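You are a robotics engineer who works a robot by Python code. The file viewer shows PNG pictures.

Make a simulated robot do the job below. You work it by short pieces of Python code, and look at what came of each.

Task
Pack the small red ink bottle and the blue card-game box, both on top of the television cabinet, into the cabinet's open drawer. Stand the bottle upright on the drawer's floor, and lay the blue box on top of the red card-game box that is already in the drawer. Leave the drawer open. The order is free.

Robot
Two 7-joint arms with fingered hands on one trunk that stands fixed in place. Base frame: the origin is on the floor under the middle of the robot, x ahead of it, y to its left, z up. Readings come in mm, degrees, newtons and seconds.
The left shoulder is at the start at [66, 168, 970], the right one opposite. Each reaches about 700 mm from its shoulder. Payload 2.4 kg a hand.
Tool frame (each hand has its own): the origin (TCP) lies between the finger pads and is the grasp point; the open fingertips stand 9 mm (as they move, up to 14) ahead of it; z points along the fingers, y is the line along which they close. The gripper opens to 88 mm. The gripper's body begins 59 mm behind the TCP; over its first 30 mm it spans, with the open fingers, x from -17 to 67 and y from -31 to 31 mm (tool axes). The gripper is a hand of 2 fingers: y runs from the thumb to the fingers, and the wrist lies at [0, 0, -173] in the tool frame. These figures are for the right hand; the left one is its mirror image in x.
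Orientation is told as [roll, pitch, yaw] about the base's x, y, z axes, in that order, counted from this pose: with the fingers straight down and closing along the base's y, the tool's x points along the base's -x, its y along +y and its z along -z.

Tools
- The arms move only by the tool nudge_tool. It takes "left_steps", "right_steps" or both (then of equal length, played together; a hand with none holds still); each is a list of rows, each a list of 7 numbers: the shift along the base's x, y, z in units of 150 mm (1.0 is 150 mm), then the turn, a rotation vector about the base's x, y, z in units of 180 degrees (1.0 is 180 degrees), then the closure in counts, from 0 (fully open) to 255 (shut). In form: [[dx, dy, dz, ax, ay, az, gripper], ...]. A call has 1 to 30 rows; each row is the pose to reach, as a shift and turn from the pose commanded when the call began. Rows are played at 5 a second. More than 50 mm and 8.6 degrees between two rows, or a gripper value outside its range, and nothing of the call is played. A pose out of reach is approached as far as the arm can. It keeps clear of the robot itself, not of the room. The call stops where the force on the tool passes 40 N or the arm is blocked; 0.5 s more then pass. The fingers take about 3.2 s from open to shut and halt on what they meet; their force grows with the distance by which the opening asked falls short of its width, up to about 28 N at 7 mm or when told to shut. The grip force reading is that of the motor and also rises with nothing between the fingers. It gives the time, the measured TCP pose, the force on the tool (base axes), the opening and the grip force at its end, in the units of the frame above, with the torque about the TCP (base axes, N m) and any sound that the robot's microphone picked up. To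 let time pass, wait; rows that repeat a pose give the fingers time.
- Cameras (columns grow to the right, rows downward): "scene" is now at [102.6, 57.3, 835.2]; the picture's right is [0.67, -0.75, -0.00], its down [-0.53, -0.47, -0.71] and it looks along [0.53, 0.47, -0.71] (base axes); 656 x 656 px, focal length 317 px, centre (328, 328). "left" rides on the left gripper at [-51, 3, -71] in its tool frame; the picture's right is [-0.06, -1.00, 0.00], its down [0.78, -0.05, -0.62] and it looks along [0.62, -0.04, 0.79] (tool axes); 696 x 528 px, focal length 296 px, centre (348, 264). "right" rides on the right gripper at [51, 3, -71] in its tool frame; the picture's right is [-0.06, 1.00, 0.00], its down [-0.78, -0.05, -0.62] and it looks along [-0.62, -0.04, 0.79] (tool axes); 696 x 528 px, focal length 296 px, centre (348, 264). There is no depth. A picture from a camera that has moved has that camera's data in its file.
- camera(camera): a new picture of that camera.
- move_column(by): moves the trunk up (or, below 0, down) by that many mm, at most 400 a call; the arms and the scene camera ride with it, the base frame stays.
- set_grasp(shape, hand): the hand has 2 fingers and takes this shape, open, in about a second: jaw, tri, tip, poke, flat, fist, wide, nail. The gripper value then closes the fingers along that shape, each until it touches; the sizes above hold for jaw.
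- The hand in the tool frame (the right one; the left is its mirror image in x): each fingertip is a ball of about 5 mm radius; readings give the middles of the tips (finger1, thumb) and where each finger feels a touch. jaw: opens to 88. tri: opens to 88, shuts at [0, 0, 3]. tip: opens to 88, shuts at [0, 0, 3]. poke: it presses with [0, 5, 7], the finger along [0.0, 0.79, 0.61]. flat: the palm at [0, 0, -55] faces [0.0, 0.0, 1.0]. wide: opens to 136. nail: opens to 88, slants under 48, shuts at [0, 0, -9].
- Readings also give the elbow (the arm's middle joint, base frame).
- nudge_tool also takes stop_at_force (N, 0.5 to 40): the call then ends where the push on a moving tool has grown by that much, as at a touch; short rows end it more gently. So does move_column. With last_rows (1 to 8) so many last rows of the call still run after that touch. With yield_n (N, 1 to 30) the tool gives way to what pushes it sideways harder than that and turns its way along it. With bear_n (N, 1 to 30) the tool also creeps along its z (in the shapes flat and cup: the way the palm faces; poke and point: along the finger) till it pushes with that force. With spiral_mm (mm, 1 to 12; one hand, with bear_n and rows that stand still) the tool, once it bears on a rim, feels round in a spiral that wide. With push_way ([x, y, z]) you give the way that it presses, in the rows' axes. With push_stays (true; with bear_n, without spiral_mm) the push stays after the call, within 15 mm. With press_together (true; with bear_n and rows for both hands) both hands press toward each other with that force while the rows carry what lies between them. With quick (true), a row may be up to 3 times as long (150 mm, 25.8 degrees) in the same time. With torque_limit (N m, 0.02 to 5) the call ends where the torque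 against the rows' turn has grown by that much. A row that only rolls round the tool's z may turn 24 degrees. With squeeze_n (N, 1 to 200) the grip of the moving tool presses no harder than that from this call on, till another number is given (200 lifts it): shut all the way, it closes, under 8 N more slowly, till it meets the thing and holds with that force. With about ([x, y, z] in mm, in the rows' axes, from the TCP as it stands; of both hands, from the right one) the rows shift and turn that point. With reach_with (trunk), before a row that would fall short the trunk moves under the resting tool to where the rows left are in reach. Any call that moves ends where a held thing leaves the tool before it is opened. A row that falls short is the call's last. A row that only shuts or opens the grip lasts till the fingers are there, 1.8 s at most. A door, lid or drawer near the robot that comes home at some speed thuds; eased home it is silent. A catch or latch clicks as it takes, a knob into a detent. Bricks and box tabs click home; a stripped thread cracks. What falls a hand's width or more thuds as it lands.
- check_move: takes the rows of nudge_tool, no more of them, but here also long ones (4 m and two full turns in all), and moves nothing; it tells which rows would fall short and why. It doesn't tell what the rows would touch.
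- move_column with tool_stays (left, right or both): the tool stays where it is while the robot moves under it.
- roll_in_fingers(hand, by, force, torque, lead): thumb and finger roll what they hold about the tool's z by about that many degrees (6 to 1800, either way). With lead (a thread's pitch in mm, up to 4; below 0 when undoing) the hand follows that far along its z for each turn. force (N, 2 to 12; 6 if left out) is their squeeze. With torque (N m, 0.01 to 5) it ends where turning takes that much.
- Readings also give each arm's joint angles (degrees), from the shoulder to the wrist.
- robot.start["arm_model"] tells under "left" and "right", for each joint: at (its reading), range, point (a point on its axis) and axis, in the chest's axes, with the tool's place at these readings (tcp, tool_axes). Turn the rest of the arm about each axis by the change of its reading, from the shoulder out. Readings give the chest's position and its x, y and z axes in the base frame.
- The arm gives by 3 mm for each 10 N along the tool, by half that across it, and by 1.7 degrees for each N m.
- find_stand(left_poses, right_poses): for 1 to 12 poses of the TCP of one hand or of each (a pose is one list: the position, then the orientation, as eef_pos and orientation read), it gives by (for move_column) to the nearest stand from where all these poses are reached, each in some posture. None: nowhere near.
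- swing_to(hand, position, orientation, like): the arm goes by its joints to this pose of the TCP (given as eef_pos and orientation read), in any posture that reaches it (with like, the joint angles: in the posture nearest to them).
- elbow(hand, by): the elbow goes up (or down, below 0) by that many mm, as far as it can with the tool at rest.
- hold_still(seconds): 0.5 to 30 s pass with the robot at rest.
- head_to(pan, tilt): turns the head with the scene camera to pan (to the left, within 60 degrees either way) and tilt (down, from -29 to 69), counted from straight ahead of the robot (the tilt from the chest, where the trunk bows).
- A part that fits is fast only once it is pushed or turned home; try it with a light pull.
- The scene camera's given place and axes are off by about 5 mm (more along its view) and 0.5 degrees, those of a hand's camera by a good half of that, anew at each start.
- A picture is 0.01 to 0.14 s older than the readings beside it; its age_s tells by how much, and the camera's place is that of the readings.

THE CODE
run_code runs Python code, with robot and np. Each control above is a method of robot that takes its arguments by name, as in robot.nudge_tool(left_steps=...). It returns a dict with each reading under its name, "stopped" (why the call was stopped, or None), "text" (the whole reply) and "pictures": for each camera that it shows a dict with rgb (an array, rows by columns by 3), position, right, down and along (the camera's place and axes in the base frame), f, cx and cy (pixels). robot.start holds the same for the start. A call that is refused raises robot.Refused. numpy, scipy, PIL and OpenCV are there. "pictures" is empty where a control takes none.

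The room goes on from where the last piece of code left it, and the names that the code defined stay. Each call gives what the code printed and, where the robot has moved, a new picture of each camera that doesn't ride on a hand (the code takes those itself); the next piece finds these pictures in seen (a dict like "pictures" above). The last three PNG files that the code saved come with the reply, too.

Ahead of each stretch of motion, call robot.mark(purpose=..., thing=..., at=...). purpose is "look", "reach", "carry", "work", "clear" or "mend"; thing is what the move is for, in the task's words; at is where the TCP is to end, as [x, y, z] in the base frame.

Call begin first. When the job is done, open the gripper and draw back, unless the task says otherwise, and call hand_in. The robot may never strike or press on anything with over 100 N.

Request:
begin()

```text
The code runs in /workdir/runs/start0.
time: 0.0
left_eef_pos: [263.8, 382.1, 903.8]
left_orientation: [-0.1, 0.1, 0.0]
left_ft_force: [0.6, 0.5, -1.2]
left_torque: [-0.01, 0.01, 0.0]
left_finger_gap: 87.8
left_grip_force: 0.1
left_shape: jaw
left_fingertips: [[-0.4, 48.5, 2.6], [0.2, -49.9, 2.8]]
left_joint angles: [-60.2, 79.6, 98.5, 119.8, 101.3, -115.4, 111.6]
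left_elbow: [41.5, 438.8, 968.0]
right_eef_pos: [355.9, 5.7, 903.3]
right_orientation: [0.0, 0.0, 0.1]
right_ft_force: [-0.1, -0.3, -0.5]
right_torque: [0.01, 0.0, 0.01]
right_finger_gap: 87.9
right_grip_force: 0.0
right_shape: jaw
right_fingertips: [[0.5, 49.3, 4.5], [-0.3, -49.5, 3.1]]
right_joint angles: [97.9, 16.4, -63.6, 107.2, 95.2, -115.2, 1.3]
right_elbow: [331.4, -221.0, 967.3]
trunk travel left (down, up): [-202.0, 647.0]
chest position: [49.4, 1.8, 972.9]
chest axes: [[0.9825, -0.0003, -0.1861], [0.0, 1.0, -0.0016], [0.1861, 0.0015, 0.9825]]
head pan, tilt: [41.8, 44.7]
at 0 s; pictures: scene
```

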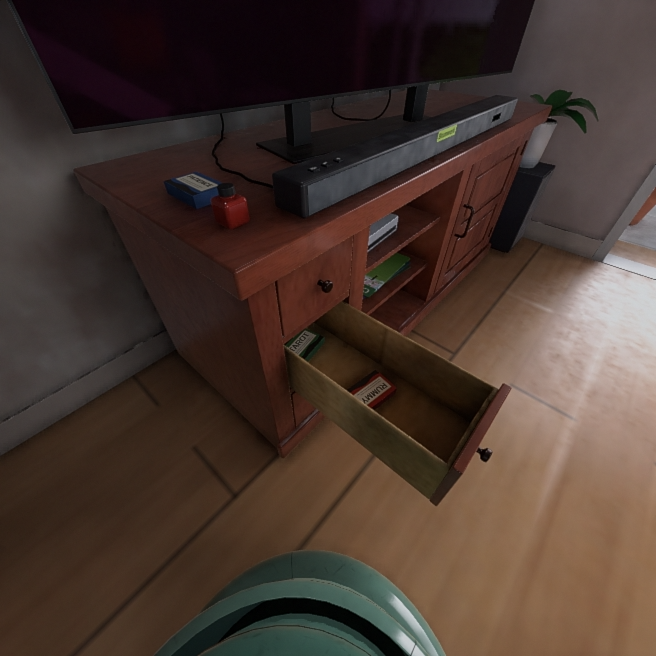

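```python
from PIL import Image
import json
print(robot.start.keys())
print(json.dumps(robot.start['arm_model'],default=str))
def save(p,name,scale=1,box=None):
    im=Image.fromarray(p['rgb'].astype(np.uint8))
    if box: im=im.crop(box)
    if scale!=1: im=im.resize((int(im.width*scale),int(im.height*scale)),Image.BICUBIC)
    im.save(name)
P={}
for c in ['scene','left','right']:
    r=robot.camera(camera=c)
    p=r['pictures'][c]; P[c+'0']=p
    print(c,{k:v for k,v in p.items() if k!='rgb'})
save(P['left0'],'l0.png',1.5);save(P['right0'],'r0.png',1.5)
save(P['scene0'],'s0.png',2.5,(130,130,530,530))
```

```text
dict_keys(['stopped', 'text', 'time', 'left_eef_pos', 'left_orientation', 'left_ft_force', 'left_torque', 'left_finger_gap', 'left_grip_force', 'left_shape', 'left_fingertips', 'left_joint angles', 'left_elbow', 'right_eef_pos', 'right_orientation', 'right_ft_force', 'right_torque', 'right_finger_gap', 'right_grip_force', 'right_shape', 'right_fingertips', 'right_joint angles', 'right_elbow', 'trunk travel left (down, up)', 'chest position', 'chest axes', 'head pan, tilt', 'pictures', 'arm_model'])
{"left": {"at": [-60.17, 79.61, 98.53, 119.78, 101.27, -115.36, 111.63], "range": [[-66.0, 170.0], [-23.0, 147.0], [-147.0, 147.0], [2.0, 144.0], [-164.0, 164.0], [-115.0, 115.0], [-172.0, 172.0]], "point": [[16.7, 102.2, 0.1], [16.7, 166.3, 0.2], [4.0, 246.1, -7.0], [-4.5, 437.2, -6.9], [61.6, 436.3, 45.6], [188.0, 379.6, 143.7], [198.3, 379.7, 89.7]], "axis": [[0.0003, -1.0, -0.0015], [0.5003, 0.0015, -0.8658], [0.1565, -0.9837, 0.0888], [0.6212, 0.0282, -0.7832], [-0.7442, 0.3343, -0.5782], [-0.3622, -0.9294, -0.0712], [-0.1883, -0.0018, 0.9821]], "slides": [false, false, false, false, false, false, false], "tcp": [220.6, 379.9, -26.3], "tool_axes": [[-0.9821, 0.0006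, -0.1883], [0.0002, 1.0, 0.0019], [0.1883, 0.0018, -0.9821]]}, "right": {"at": [97.86, 16.38, -63.63, 107.21, 95.21, -115.22, 1.31], "range": [[-66.0, 170.0], [-23.0, 147.0], [-147.0, 147.0], [2.0, 144.0], [-164.0, 164.0], [-115.0, 115.0], [-172.0, 172.0]], "point": [[16.8, -105.2, -0.2], [16.8, -169.3, -0.3], [93.8, -192.2, 10.6], [278.8, -222.0, 49.0], [297.1, -150.2, 89.6], [279.9, 3.2, 160.1], [290.3, 3.3, 106.1]], "axis": [[0.0003, -1.0, -0.0015], [0.14, 0.0016, -0.9902], [0.9501, -0.2819, 0.1339], [-0.2493, -0.4276, 0.8689], [-0.1018, 0.9039, 0.4155], [0.9817, 0.0238, 0.1889], [0.1889, 0.0014, -0.982]], "slides": [false, false, false, false, false, false, false], "tcp": [312.6, 3.5, -9.9], "tool_axes": [[-0.982, -0.001, -0.1889], [-0.0012, 1.0, 0.0011], [0.1889, 0.0014, -0.982]]}}
scene {'position': array([102.6,  57.3, 835.2]), 'right': array([ 0.666, -0.746, -0.001]), 'down': array([-0.5268, -0.4693, -0.7087]), 'along': array([ 0.5281,  0.4725, -0.7055]), 'f': 317.4, 'cx': 328.0, 'cy': 328.0, 'age_s': 0.047}
left {'position': array([315.1, 386.2, 974.3]), 'right': array([ 0.0621, -0.998 ,  0.0017]), 'down': array([-0.7819, -0.0477,  0.6216]), 'along': array([-0.6203, -0.0399, -0.7833]), 'f': 295.9, 'cx': 348.0, 'cy': 264.0, 'age_s': 0.038}
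right {'position': array([305.8,   8.7, 974.7]), 'right': array([ 0.0617,  0.9981, -0.0011]), 'down': array([ 0.7835, -0.0478,  0.6195]), 'along': array([ 0.6183, -0.0391, -0.7849]), 'f': 295.9, 'cx': 348.0, 'cy': 264.0, 'age_s': 0.034}
at 0 s; pictures: l0.png, r0.png, s0.png
```

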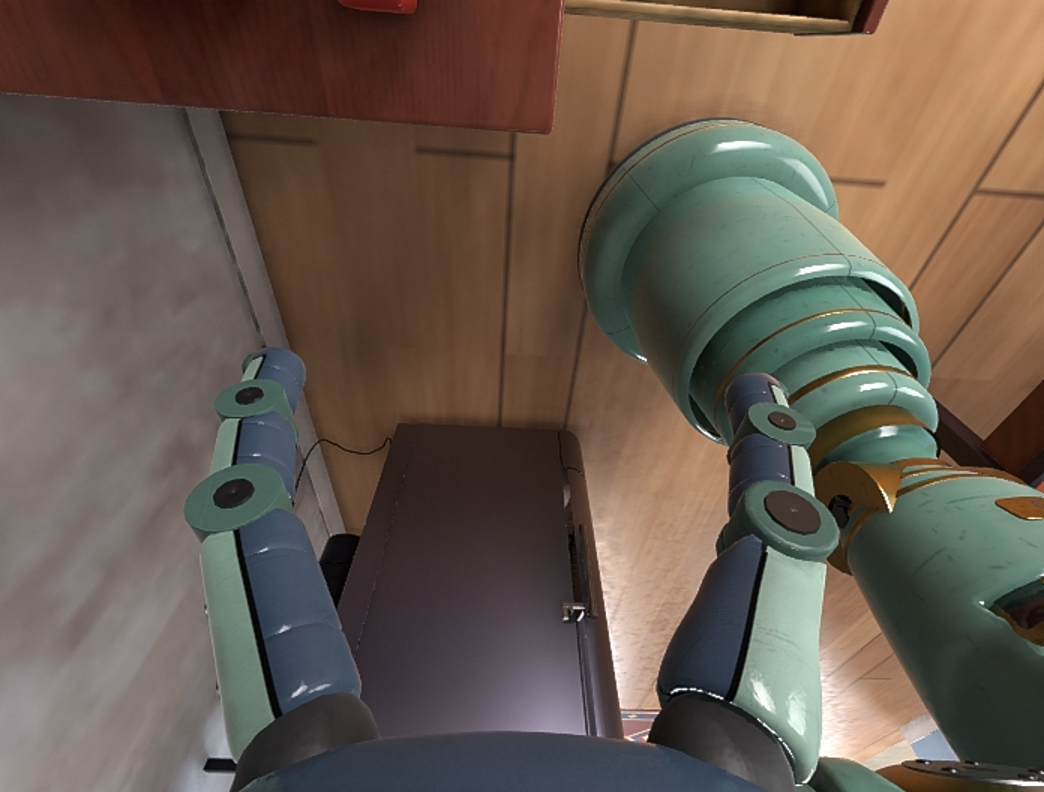

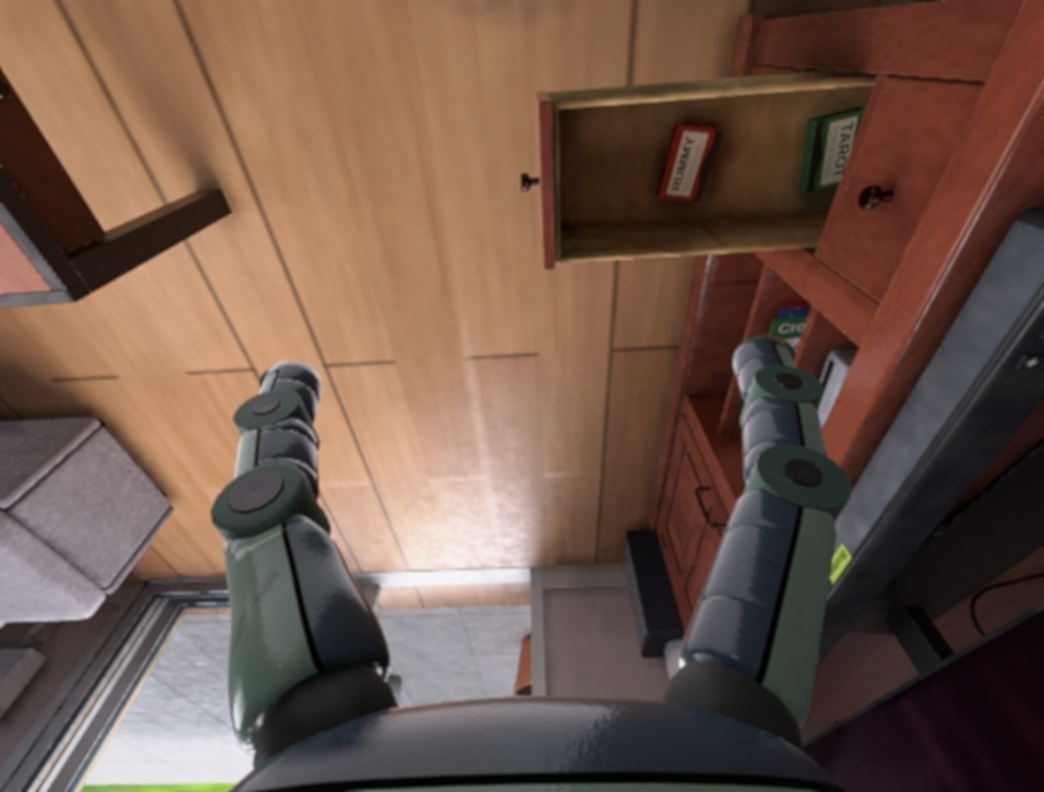

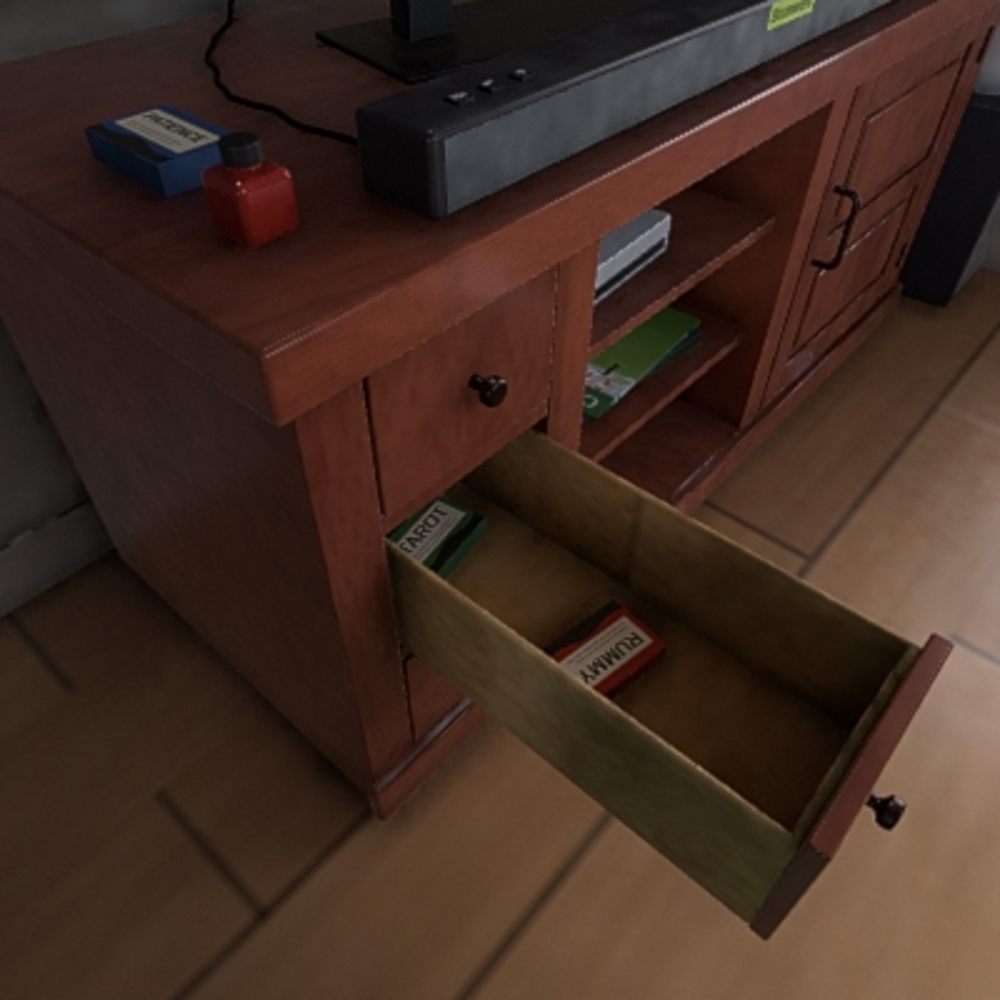

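```python
from PIL import ImageDraw
def zoom(p,name,box,scale,gamma=0.7,step=10,pts=None):
    a=(255*(p['rgb']/255.)**gamma).astype(np.uint8)
    im=Image.fromarray(a).crop(box)
    im=im.resize((im.width*scale,im.height*scale),Image.BICUBIC)
    d=ImageDraw.Draw(im)
    for x in range((box[0]//step+1)*step,box[2],step):
        X=(x-box[0])*scale; d.line([(X,0),(X,8)],fill='yellow'); d.text((X+2,8),str(x),fill='yellow')
    for y in range((box[1]//step+1)*step,box[3],step):
        Y=(y-box[1])*scale; d.line([(0,Y),(8,Y)],fill='yellow'); d.text((10,Y-4),str(y),fill='yellow')
    if pts is not None:
        for q in pts:
            u,v=proj(p,q); X=(u-box[0])*scale;Y=(v-box[1])*scale
            d.ellipse([X-3,Y-3,X+3,Y+3],outline='cyan')
    im.save(name)
def ray(p,u,v):
    d=np.array(p['along'])+np.array(p['right'])*(u-p['cx'])/p['f']+np.array(p['down'])*(v-p['cy'])/p['f']
    return np.array(p['position'],float),d/np.linalg.norm(d)
def proj(p,X):
    d=np.array(X,float)-p['position']; z=d@p['along']
    return np.array([p['cx']+p['f']*(d@p['right'])/z,p['cy']+p['f']*(d@p['down'])/z])
def onz(p,u,v,z):
    o,d=ray(p,u,v); return o+d*(z-o[2])/d[2]
def tri(*obs):
    A=np.zeros((3,3));b=np.zeros(3)
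    for p,u,v in obs:
        o,d=ray(p,u,v);M=np.eye(3)-np.outer(d,d);A+=M;b+=M@o
    X=np.linalg.solve(A,b)
    return X.round(1),[ (proj(p,X)-[u,v]).round(1) for p,u,v in obs]
zoom(P['scene0'],'a.png',(150,150,290,250),8)
zoom(P['scene0'],'b.png',(270,270,530,520),4,step=20)
zoom(P['right0'],'c.png',(330,20,630,200),4,step=20)
```

```text
at 0 s; pictures: a.png, b.png, c.png
```

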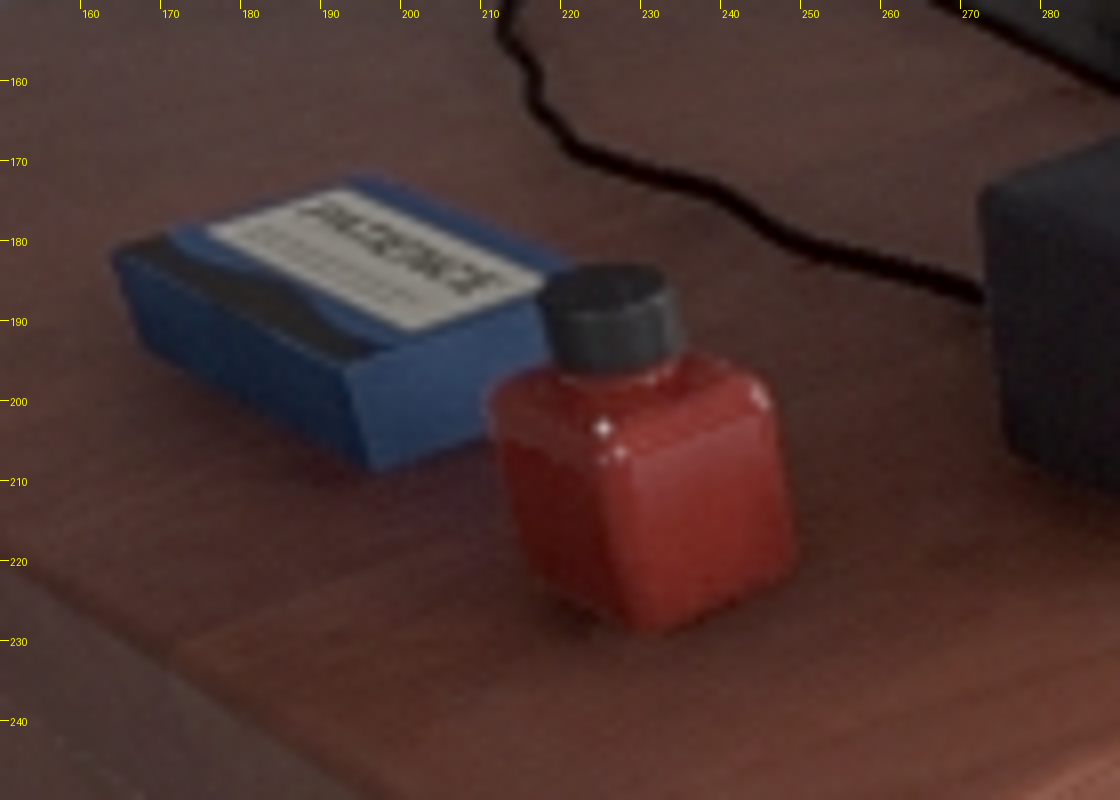

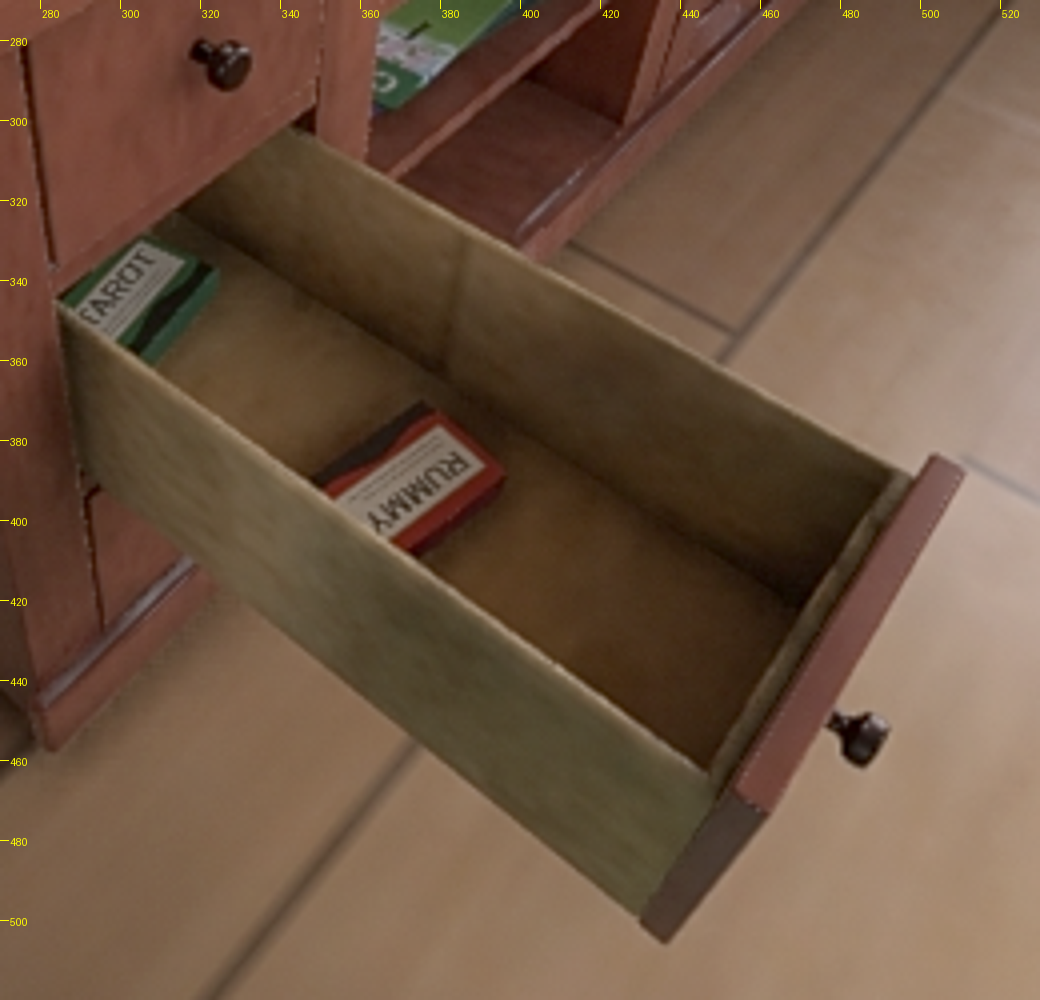

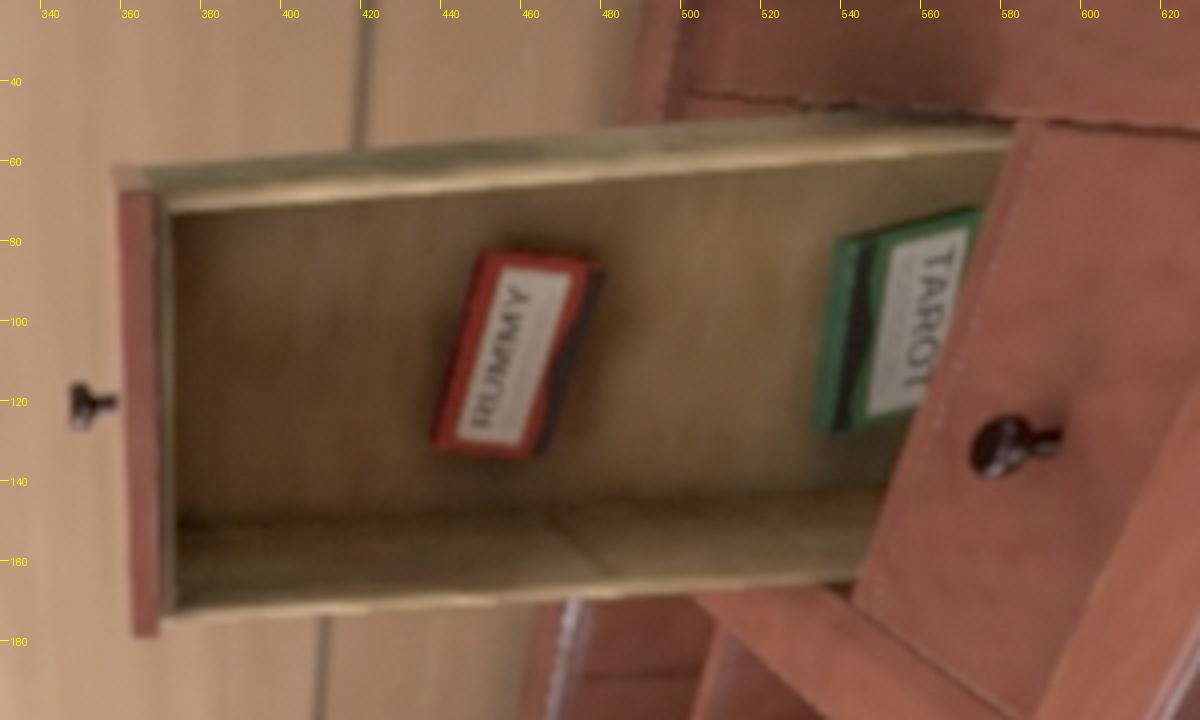

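```python
S,R,L=P['scene0'],P['right0'],P['left0']
print('front far outer top',tri((S,511.5,387),(R,363.5,179)))
print('front far inner top',tri((S,504,383),(R,369.5,179)))
print('front near outer top',tri((S,462,473),(R,359.5,67.5)))
print('front near inner top',tri((S,453.5,467),(R,368,67.5)))
print('knob',tri((S,486,455),(R,350,121)))
print('knob2',tri((S,327.5,286),(R,580,131.5)))
print('red far -y top',tri((S,396.5,388),(R,438,132)))
print('red far +y top',tri((S,376,370),(R,467,133.5)))
print('label far -y',tri((S,391.5,386),(R,444.5,129.5)))
print('label far +y',tri((S,379,375.5),(R,459.5,131)))
print('floor corner',tri((S,469,421),(R,374.5,151.5)))
print('far wall top inner',tri((S,493,388),(R,374,172)))
print('near wall top inner',tri((S,447,463),(R,373,73)))
print('top corner',tri((S,235,272.5),(L,368,89)))
zoom(L,'a.png',(200,0,400,100),6)
zoom(L,'b.png',(400,0,600,100),6)
zoom(S,'c.png',(60,140,330,320),4,step=20)
```

```text
front far outer top (array([555.9,  28.7, 368.6]), [array([1.6, 1.2]), array([1.4, 0.2])])
front far inner top (array([557.4,  41.5, 366.8]), [array([1.6, 1.2]), array([1.5, 0.2])])
front near outer top (array([356.9,  28.2, 373.4]), [array([2.2, 2.2]), array([2.2, 0.3])])
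front near inner top (array([357.8,  41.8, 371.7]), [array([1.6, 1.6]), array([1.6, 0.2])])
knob (array([457.4,   6.4, 293. ]), [array([1.8, 1.7]), array([1.7, 0.2])])
knob2 (array([454.6, 371.4, 473.8]), [array([0.7, 0.7]), array([ 1.5, -0.1])])
red far -y top (array([503.6, 209.4, 245.6]), [array([1.5, 1.4]), array([1.9, 0. ])])
red far +y top (array([508.4, 271.5, 254.4]), [array([0.6, 0.6]), array([0.9, 0. ])])
label far -y (array([497.7, 220.7, 250.5]), [array([0.9, 0.9]), array([1.3, 0. ])])
label far +y (array([503.3, 257.1, 249.4]), [array([1.3, 1.2]), array([ 1.8, -0. ])])
floor corner (array([542. ,  59. , 235.4]), [array([0.3, 0.3]), array([0.3, 0. ])])
far wall top inner (array([549. ,  52.1, 350.4]), [array([1.4, 1.1]), array([1.3, 0.2])])
near wall top inner (array([368.2,  51.4, 351. ]), [array([1.4, 1.5]), array([1.5, 0.2])])
top corner (array([267.5, 360.2, 608.1]), [array([-1.3,  0.1]), array([ 0.8, -1.3])])
at 0 s; pictures: a.png, b.png, c.png
```

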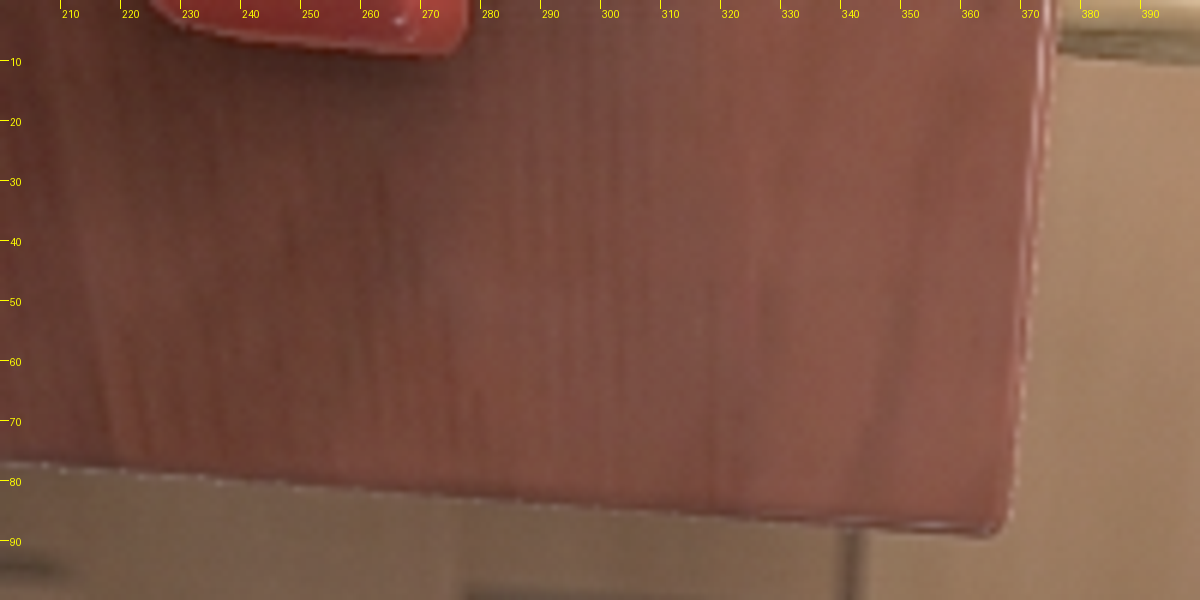

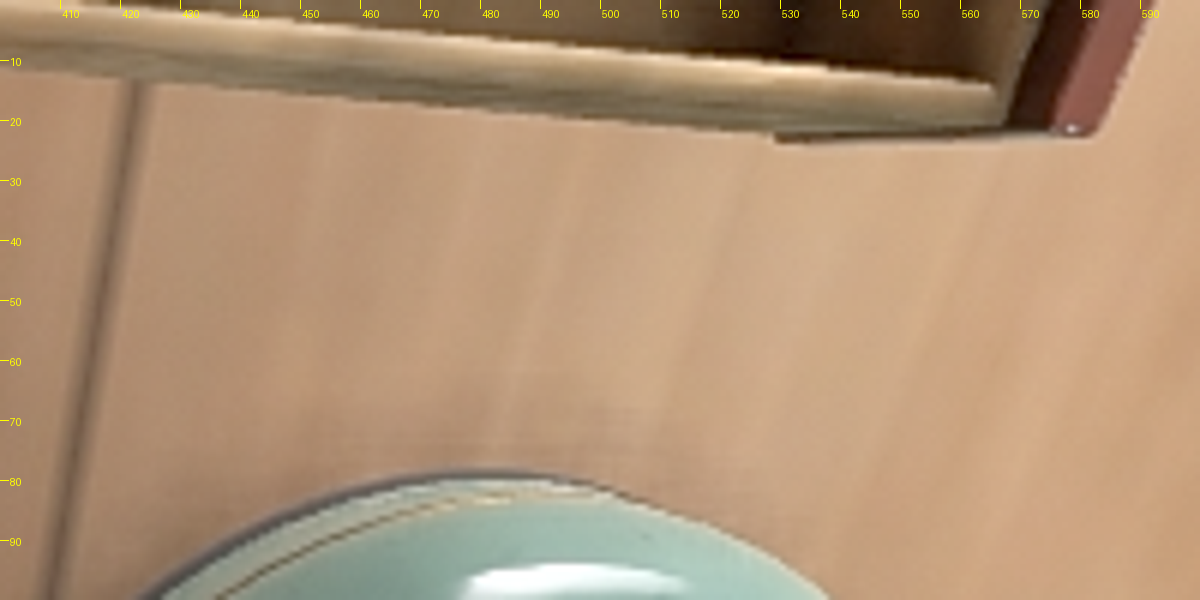

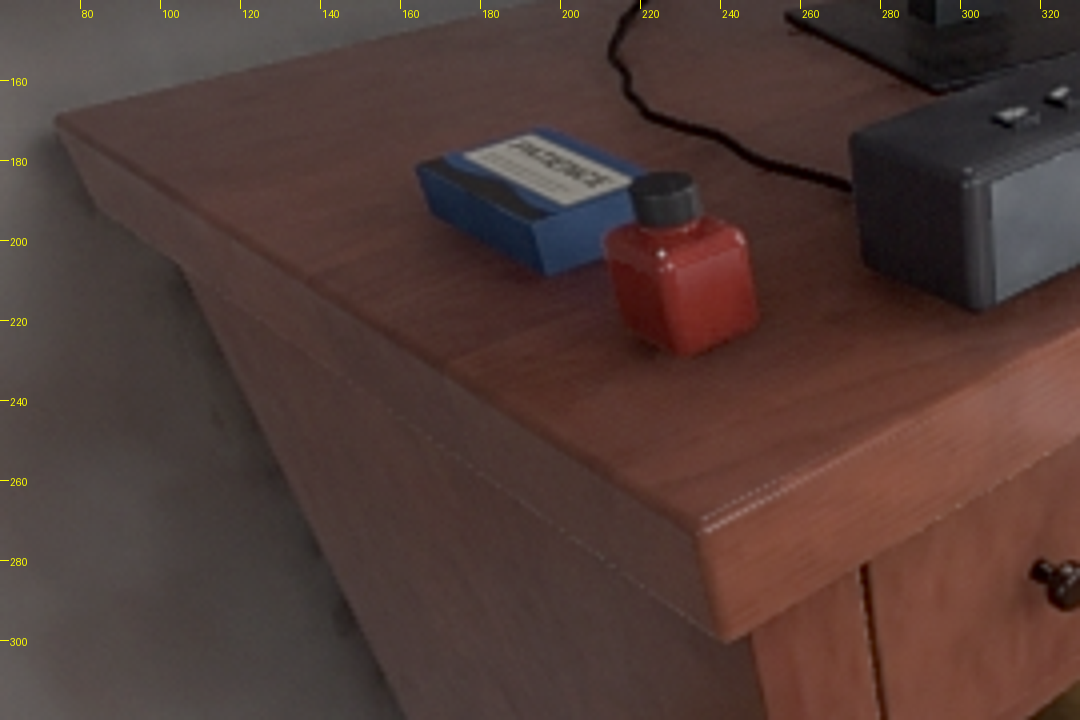

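```python
print('front near outer top',tri((S,462,473),(R,359.5,67.5),(L,583,22)))
print('front near outer top',tri((R,359.5,67.5),(L,583,22)))
print('front near outer top',tri((S,462,473),(L,583,22)))
zt=609
for n,(u,v) in dict(corner=(235,272.5),back=(73,169),blue_b1=(196.5,209),blue_b0=(167.5,193.5),bot_near=(230.5,230),bot_l=(215.5,222),bot_r=(250,221),sb1=(305,218),sb0=(276,207),tvbase=(294,163),tvbase2=(256,144),far=(552,105)).items():
    print(n,onz(S,u,v,zt).round(1))
for h in (20,24,28):
    print(h,[onz(S,u,v,zt+h).round(1) for u,v in [(193,196),(163.7,181.7),(196,171.5)]])
for h in (50,55,60,65,70):
    print(h,onz(S,225.5,185.8,zt+h).round(1))
print([onz(L,u,v,zt+40).round(1) for u,v in [(277,9),(228,4)]])
# TV lower edge
for z in (700,720,740,760):
    print(z,onz(S,73,133,z).round(1),onz(S,513,72,z).round(1))
for z in (250,):
    print([onz(R,u,v,z).round(1) for u,v in [(438,132),(467,133.5),(481.5,85),(450.5,82)]])
    print([onz(R,u,v,z).round(1) for u,v in [(535,128),(541,80)]])
```

```text
front near outer top (array([350.1,  27.8, 389.4]), [array([3.8, 1.8]), array([ 2.2, -3.7]), array([ 0.5, -3.4])])
front near outer top (array([350.7,  24.4, 386.6]), [array([ 0. , -3.2]), array([ 1.8, -3.7])])
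front near outer top (array([345. ,  32.5, 397.8]), [array([ 0.7, -0.2]), array([-0.8,  0.5])])
corner [268.  358.2 609. ]
back [268.8 902.7 609. ]
blue_b1 [334.1 550.2 609. ]
blue_b0 [334.3 643.4 609. ]
bot_near [328.7 451.  609. ]
bot_l [328.6 488.8 609. ]
bot_r [365.5 452.1 609. ]
sb1 [428.5 396.3 609. ]
sb0 [424.8 459.4 609. ]
tvbase [593.  591.9 609. ]
tvbase2 [626.9 759.3 609. ]
far [1588.5  356.8  609. ]
20 [array([335.7, 552.3, 629. ]), array([334.9, 643.2, 629. ]), array([398.8, 645.3, 629. ])]
24 [array([331.2, 542.7, 633. ]), array([330.4, 631.8, 633. ]), array([393.1, 633.9, 633. ])]
28 [array([326.7, 533.1, 637. ]), array([325.9, 620.5, 637. ]), array([387.3, 622.5, 637. ])]
50 [352.1 477.1 659. ]
55 [345.1 465.2 664. ]
60 [338.  453.3 669. ]
65 [330.9 441.4 674. ]
70 [323.8 429.5 679. ]
[array([324.6, 445.5, 649. ]), array([325.3, 485.7, 649. ])]
700 [261.6 740.2 700. ] [1451.   475.7  700. ]
720 [238.1 639.2 720. ] [1251.5  413.8  720. ]
740 [214.6 538.1 740. ] [1052.   351.9  740. ]
760 [191.  437.1 760. ] [852.6 290.  760. ]
[array([502.1, 203.8, 250. ]), array([509.5, 271.2, 250. ]), array([413.3, 283.6, 250. ]), array([403.8, 217.5, 250. ])]
[array([507. , 424.2, 250. ]), array([411.9, 405.8, 250. ])]
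at 0 s; pictures: none, as the robot has not moved
```

```python
def show(r):
    print(r['text'])
for poses in ([[347,470,632,0,0,0]],[[457,130,250,0,0,0]],[[457,244,260,0,0,-8]],[[366,597,620,0,0,90]],[[366,597,620,0,0,-90]],
   [[347,470,632,0,0,0],[347,470,720,0,0,0],[457,130,250,0,0,0],[457,244,260,0,0,-8],[366,597,620,0,0,90],[366,597,720,0,0,90],[440,244,700,0,0,0]],
   [[347,470,632,0,0,0],[347,470,720,0,0,0],[457,130,250,0,0,0],[457,244,260,0,0,-8],[366,597,620,0,0,-90],[366,597,720,0,0,-90],[440,244,700,0,0,0]]):
    try:
        r=robot.find_stand(left_poses=poses); print(poses); show(r)
    except robot.Refused as e: print('ref',e)
```

```text
[[347, 470, 632, 0, 0, 0]]
by: -100.0
[[457, 130, 250, 0, 0, 0]]
by: -200.0
[[457, 244, 260, 0, 0, -8]]
by: -200.0
[[366, 597, 620, 0, 0, 90]]
by: None
[[366, 597, 620, 0, 0, -90]]
by: None
[[347, 470, 632, 0, 0, 0], [347, 470, 720, 0, 0, 0], [457, 130, 250, 0, 0, 0], [457, 244, 260, 0, 0, -8], [366, 597, 620, 0, 0, 90], [366, 597, 720, 0, 0, 90], [440, 244, 700, 0, 0, 0]]
by: None
[[347, 470, 632, 0, 0, 0], [347, 470, 720, 0, 0, 0], [457, 130, 250, 0, 0, 0], [457, 244, 260, 0, 0, -8], [366, 597, 620, 0, 0, -90], [366, 597, 720, 0, 0, -90], [440, 244, 700, 0, 0, 0]]
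by: None
at 0 s; pictures: scene
```

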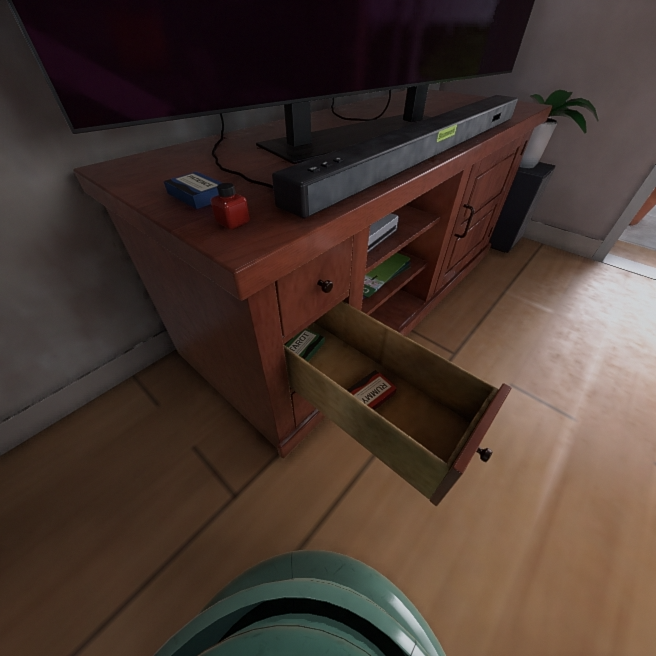

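```python
from scipy.spatial.transform import Rotation as Rot, Slerp
R0=np.diag([-1.,1,-1])
def ori2R(o): return Rot.from_euler('xyz',o,degrees=True)
def fs(poses):
    try: return robot.find_stand(left_poses=[list(map(float,p)) for p in poses])['text']
    except robot.Refused as e: return 'ref '+str(e)
for lean in (5,10,15,20,25):
    o=[0,-lean,90]
    print(lean,(ori2R(o).as_matrix()@R0)[:,2].round(2),fs([[366,597,620]+o]),fs([[366,597,680]+o]),fs([[457,244,260,0,-lean,-8]]),fs([[457,130,250,0,-lean,0]]),fs([[366,597,620]+o,[457,244,260,0,-lean,-8]]))
for z in (240,230,220,200,180,160):
    print(z,fs([[457,130,z,0,0,0]]),fs([[457,244,z,0,-15,-8]]))
for y in (610,630,650):
    print(y,fs([[366,y,620,0,-15,90]]),fs([[366,y,620,0,-15,90],[457,244,260,0,-15,-8]]))
```

```text
5 [ 0.    0.09 -1.  ] by: -200.0 by: -200.0 by: -200.0 by: -200.0 by: -200.0
10 [ 0.    0.17 -0.98] by: -200.0 by: -200.0 by: -200.0 by: -200.0 by: -200.0
15 [ 0.    0.26 -0.97] by: -200.0 by: -200.0 by: -200.0 by: -200.0 by: -200.0
20 [ 0.    0.34 -0.94] by: -200.0 by: -200.0 by: -200.0 by: -200.0 by: -200.0
25 [ 0.    0.42 -0.91] by: -200.0 by: -200.0 by: -200.0 by: -200.0 by: -200.0
240 by: -200.0 by: -200.0
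230 by: None by: -200.0
220 by: None by: -200.0
200 by: None by: None
180 by: None by: None
160 by: None by: None
610 by: -200.0 by: -200.0
630 by: -200.0 by: -200.0
650 by: None by: None
at 0 s; pictures: scene
```

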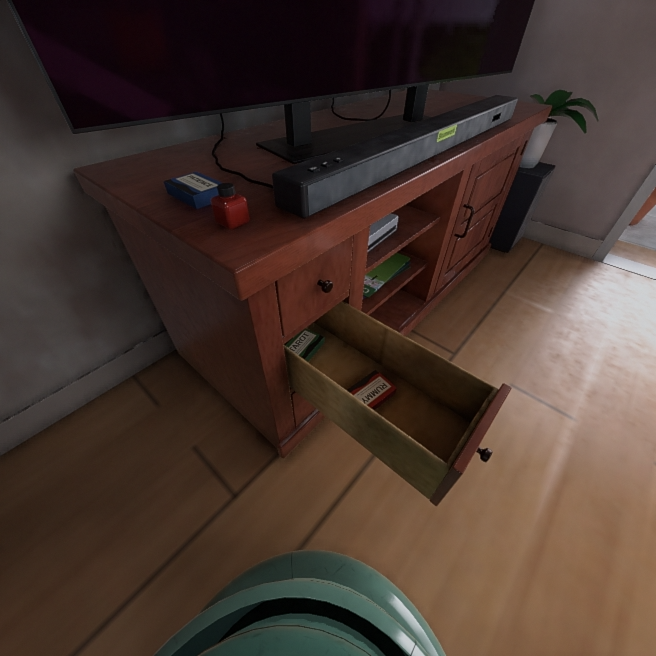

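```python
robot.mark(purpose='reach',thing='small red ink bottle',at=[347,470,632])
r=robot.move_column(by=-130); show(r)
st=r
```

```text
time: 2.1
left_eef_pos: [262.8, 383.1, 774.0]
left_orientation: [-0.1, 0.2, 0.0]
left_ft_force: [-0.6, -1.2, -0.2]
left_torque: [0.03, 0.01, 0.01]
left_finger_gap: 87.8
left_grip_force: 0.1
left_shape: jaw
left_fingertips: [[-0.4, 48.5, 2.6], [0.2, -49.9, 2.8]]
left_joint angles: [-61.0, 73.5, 108.0, 124.3, 104.5, -115.4, 110.5]
left_elbow: [43.5, 436.3, 835.7]
right_eef_pos: [357.1, 6.3, 773.9]
right_orientation: [-0.1, 0.1, 0.0]
right_ft_force: [0.3, -0.1, -0.9]
right_torque: [0.01, -0.03, 0.01]
right_finger_gap: 87.9
right_grip_force: 0.1
right_shape: jaw
right_fingertips: [[0.5, 49.3, 4.5], [-0.2, -50.4, 3.2]]
right_joint angles: [105.4, 16.4, -62.9, 113.7, 99.1, -115.2, 8.8]
right_elbow: [363.4, -222.5, 838.2]
trunk travel left (down, up): [-72.0, 777.0]
chest position: [79.4, 1.2, 842.8]
chest axes: [[0.9516, -0.0005, -0.3073], [0.0, 1.0, -0.0015], [0.3073, 0.0014, 0.9516]]
head pan, tilt: [41.8, 44.7]
at 2 s; pictures: scene
```

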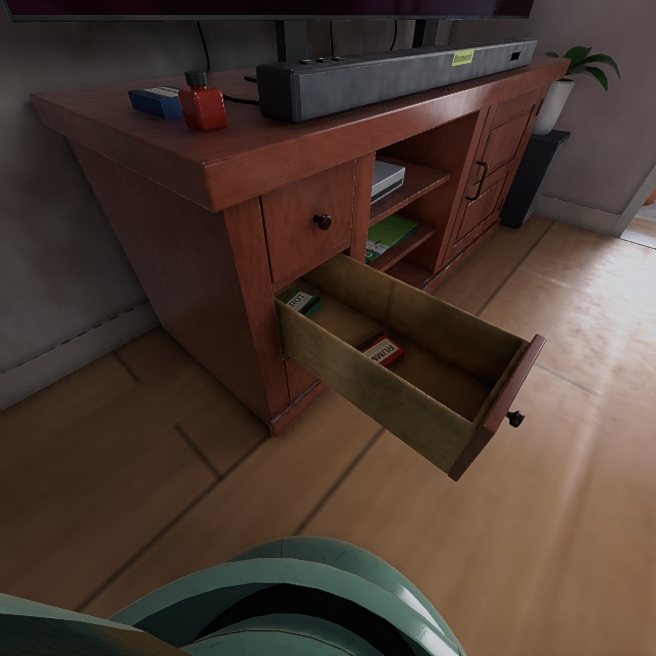

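```python
def cap(tag,cams=('scene','left','right')):
    for c in cams:
        P[c+tag]=robot.camera(camera=c)['pictures'][c]
cap('1')
r=robot.move_column(by=-70); show(r); st=r
cap('2')
save(P['left2'],'a.png',1.5);save(P['right2'],'b.png',1.5)
zoom(P['scene1'],'c.png',(110,50,270,180),7)
```

```text
time: 3.5
left_eef_pos: [262.7, 382.5, 705.6]
left_orientation: [-0.2, 0.1, 0.0]
left_ft_force: [0.5, 0.3, -0.6]
left_torque: [0.01, -0.01, 0.02]
left_finger_gap: 87.8
left_grip_force: 0.1
left_shape: jaw
left_fingertips: [[-0.4, 48.5, 2.6], [0.2, -49.9, 2.8]]
left_joint angles: [-58.4, 69.4, 111.3, 126.8, 106.3, -115.5, 109.3]
left_elbow: [42.6, 430.1, 764.8]
right_eef_pos: [356.4, 6.1, 705.4]
right_orientation: [-0.1, 0.1, 0.1]
right_ft_force: [0.3, -0.1, -0.2]
right_torque: [0.0, -0.04, -0.01]
right_finger_gap: 87.9
right_grip_force: 0.1
right_shape: jaw
right_fingertips: [[0.5, 49.3, 4.5], [-0.2, -50.4, 3.2]]
right_joint angles: [110.2, 15.8, -62.0, 117.7, 101.4, -115.3, 13.8]
right_elbow: [381.9, -218.5, 768.8]
trunk travel left (down, up): [-2.0, 847.0]
chest position: [100.1, 2.0, 772.8]
chest axes: [[0.9231, -0.0006, -0.3845], [0.0, 1.0, -0.0015], [0.3845, 0.0014, 0.9231]]
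head pan, tilt: [41.8, 44.7]
at 4 s; pictures: scene, a.png, b.png, c.png
```

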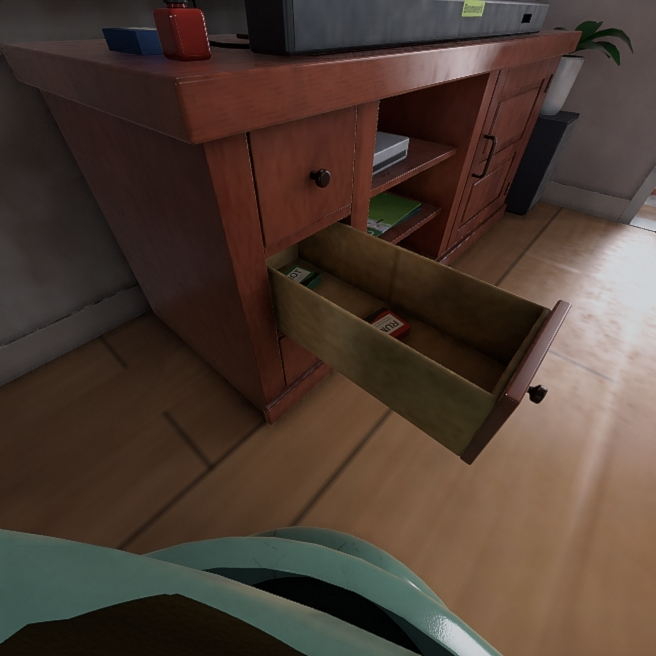

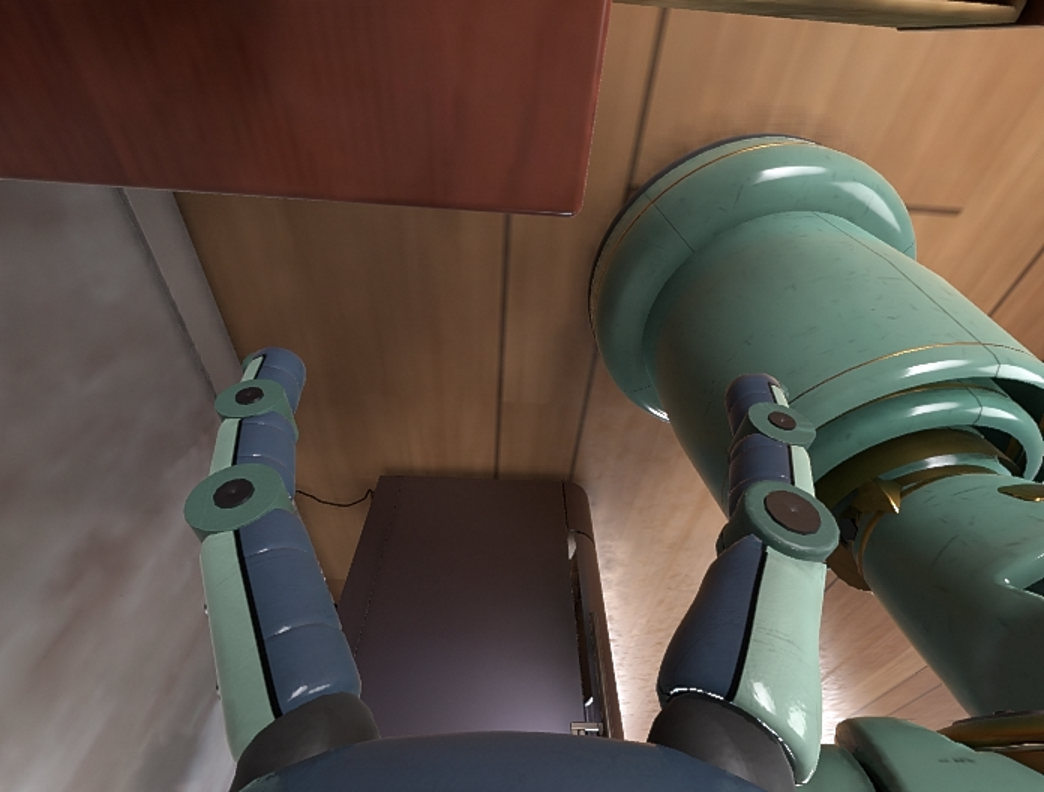

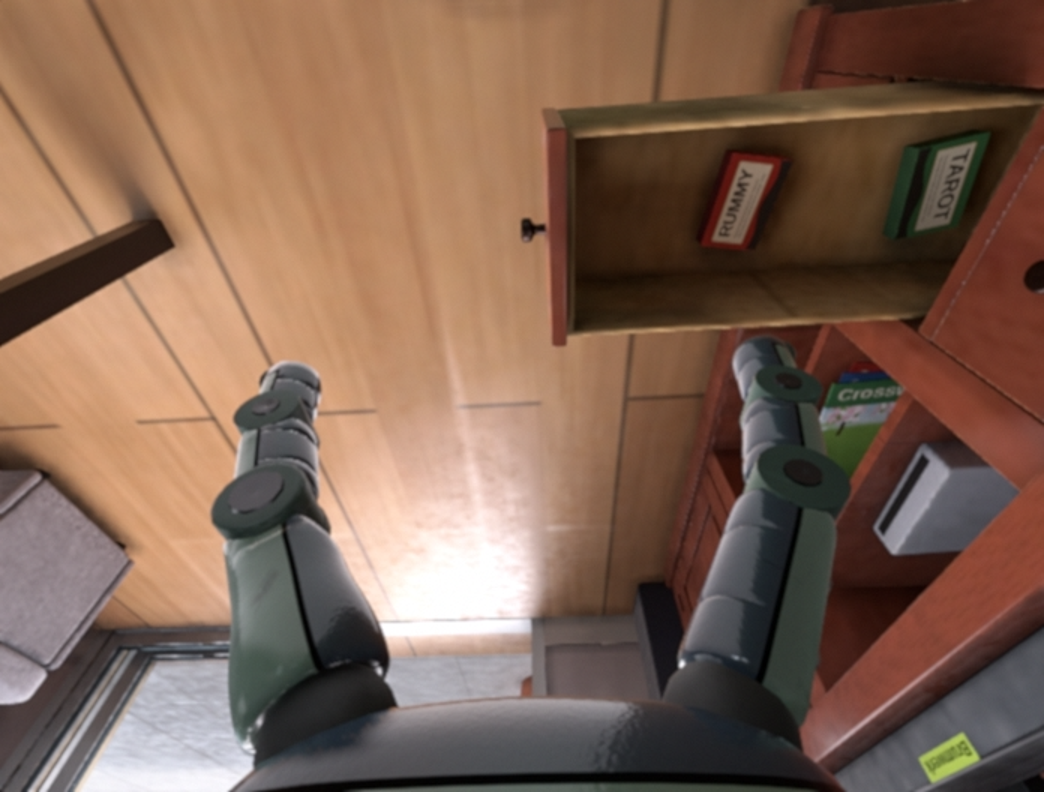

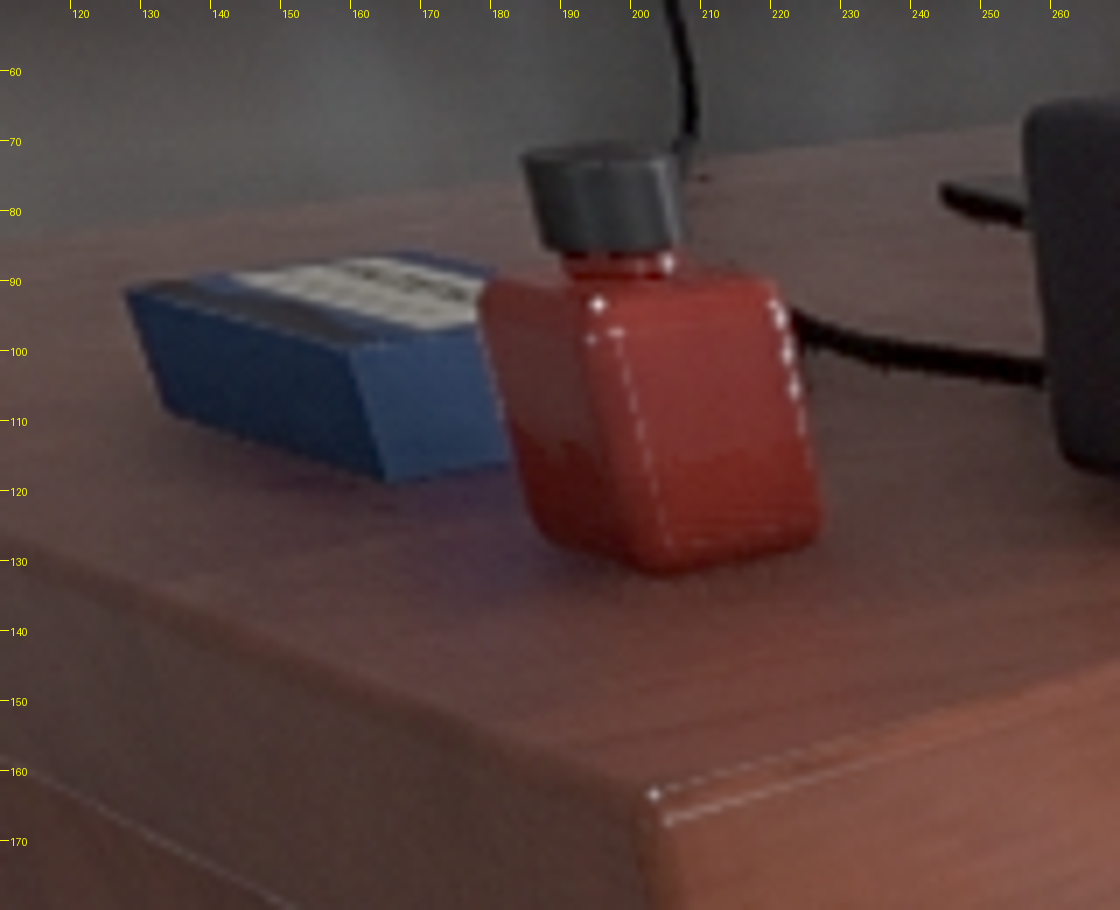

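```python
S1,S2,R2,L2=P['scene1'],P['scene2'],P['right2'],P['left2']
print('corner L',tri((L,368,89),(L2,388,145)))
print('corner S',tri((S,235,272.5),(S1,203.5,165.5),(S2,178,81)))
print('cap',tri((S,225.5,185.8),(S1,195.5,72)))
print('blue near top',tri((S,193,196),(S1,160,99.5)))
print('blue near bot',tri((S,196.5,209),(S1,165.3,119)))
print('blue left top',tri((S,163.7,181.7),(S1,127.5,91.3)))
print('blue far top',tri((S,196,171.5),(S1,166,85.5)))
print('tv',tri((S,73,133),(S1,13,21)))
print('red',tri((R,438,132),(R2,466,164)),tri((R,481.5,85),(R2,527,105)),tri((R,450.5,82),(R2,486.5,100.5)),tri((R,467,133.5),(R2,504,167)))
print('front',tri((R,363.5,179),(R2,368.5,230)),tri((R,359.5,67.5),(R2,366,86)))

cmd={'p':np.array(st['left_eef_pos'],float),'R':ori2R(st['left_orientation']),'g':0}
def row(p,Rr,g):
    return [*map(float,(np.array(p)-cmd['p'])/150),*map(float,(Rr*cmd['R'].inv()).as_rotvec()/np.pi),float(g)]
def chk(wps):
    r=robot.check_move(left_steps=[row(w[:3],ori2R(w[3:6]),0) for w in wps]); print(r['text']); return r
r=chk([[328,470,710,0,-15,0],[347,470,632,0,-15,0],[347,470,690,0,-15,0],[390,300,690,0,-15,0],[440,170,550,0,-15,0],[460,135,400,0,-15,0],[460,135,240,0,-15,0],[460,135,400,0,-15,0],[420,230,600,0,-15,10],[380,330,720,0,-15,30],[366,570,700,0,-15,90],[366,597,620,0,-15,90],[366,570,710,0,-15,90],[380,330,720,0,-15,30],[440,244,600,0,-15,-8],[457,244,255,0,-15,-8]])
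```

```text
corner L (array([267.3, 360.5, 613.2]), [array([ 0.8, -0.4]), array([-1.6,  0.8])])
corner S (array([275. , 368. , 601.3]), [array([ 1. , -0.3]), array([-0.2,  0.4]), array([-1.6, -0.2])])
cap (array([352.1, 476.2, 659.3]), [array([ 0.3, -0.1]), array([-0.4,  0. ])])
blue near top (array([339.2, 558.1, 626.5]), [array([ 0.4, -0.1]), array([-0.6,  0.1])])
blue near bot (array([339.2, 559.9, 604.5]), [array([ 0.3, -0.1]), array([-0.4,  0.1])])
blue left top (array([338. , 649.8, 626.6]), [array([ 0.2, -0.1]), array([-0.4,  0. ])])
blue far top (array([399.8, 650.2, 627.4]), [array([-0.8,  0.1]), array([ 0.8, -0.1])])
tv (array([263.1, 742.1, 699.6]), [array([ 0.7, -0.1]), array([-1.,  0.])])
red (array([495.9, 198.4, 271.6]), [array([ 0.2, -0.2]), array([-0.2,  0.2])]) (array([410.9, 277.6, 266. ]), [array([ 0.1, -0.1]), array([-0.,  0.])]) (array([400.3, 211.5, 271.9]), [array([ 0.2, -0.3]), array([-0.2,  0.4])]) (array([500.4, 259.4, 282.4]), [array([0., 0.]), array([ 0., -0.])])
front (array([551.1,  25.4, 378.9]), [array([0., 0.]), array([-0., -0.])]) (array([353.6,  24.4, 402.2]), [array([ 0.4, -0.2]), array([-0.6,  0.3])])
left hand would fall short: row 6, 7, 8, 9, 16 (row 6: joint 1, 7 at its end (1 is at the shoulder); short by 49.0 mm and 0.0 degrees; another posture of the arm reaches the last pose; with reach_with the robot looks for a place from which the rows are in reach)
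left fingertips at the last pose, as now bent (base frame): [[465.0, 292.0, 252.0], [451.0, 194.0, 252.0]]
at 4 s; pictures: scene
```

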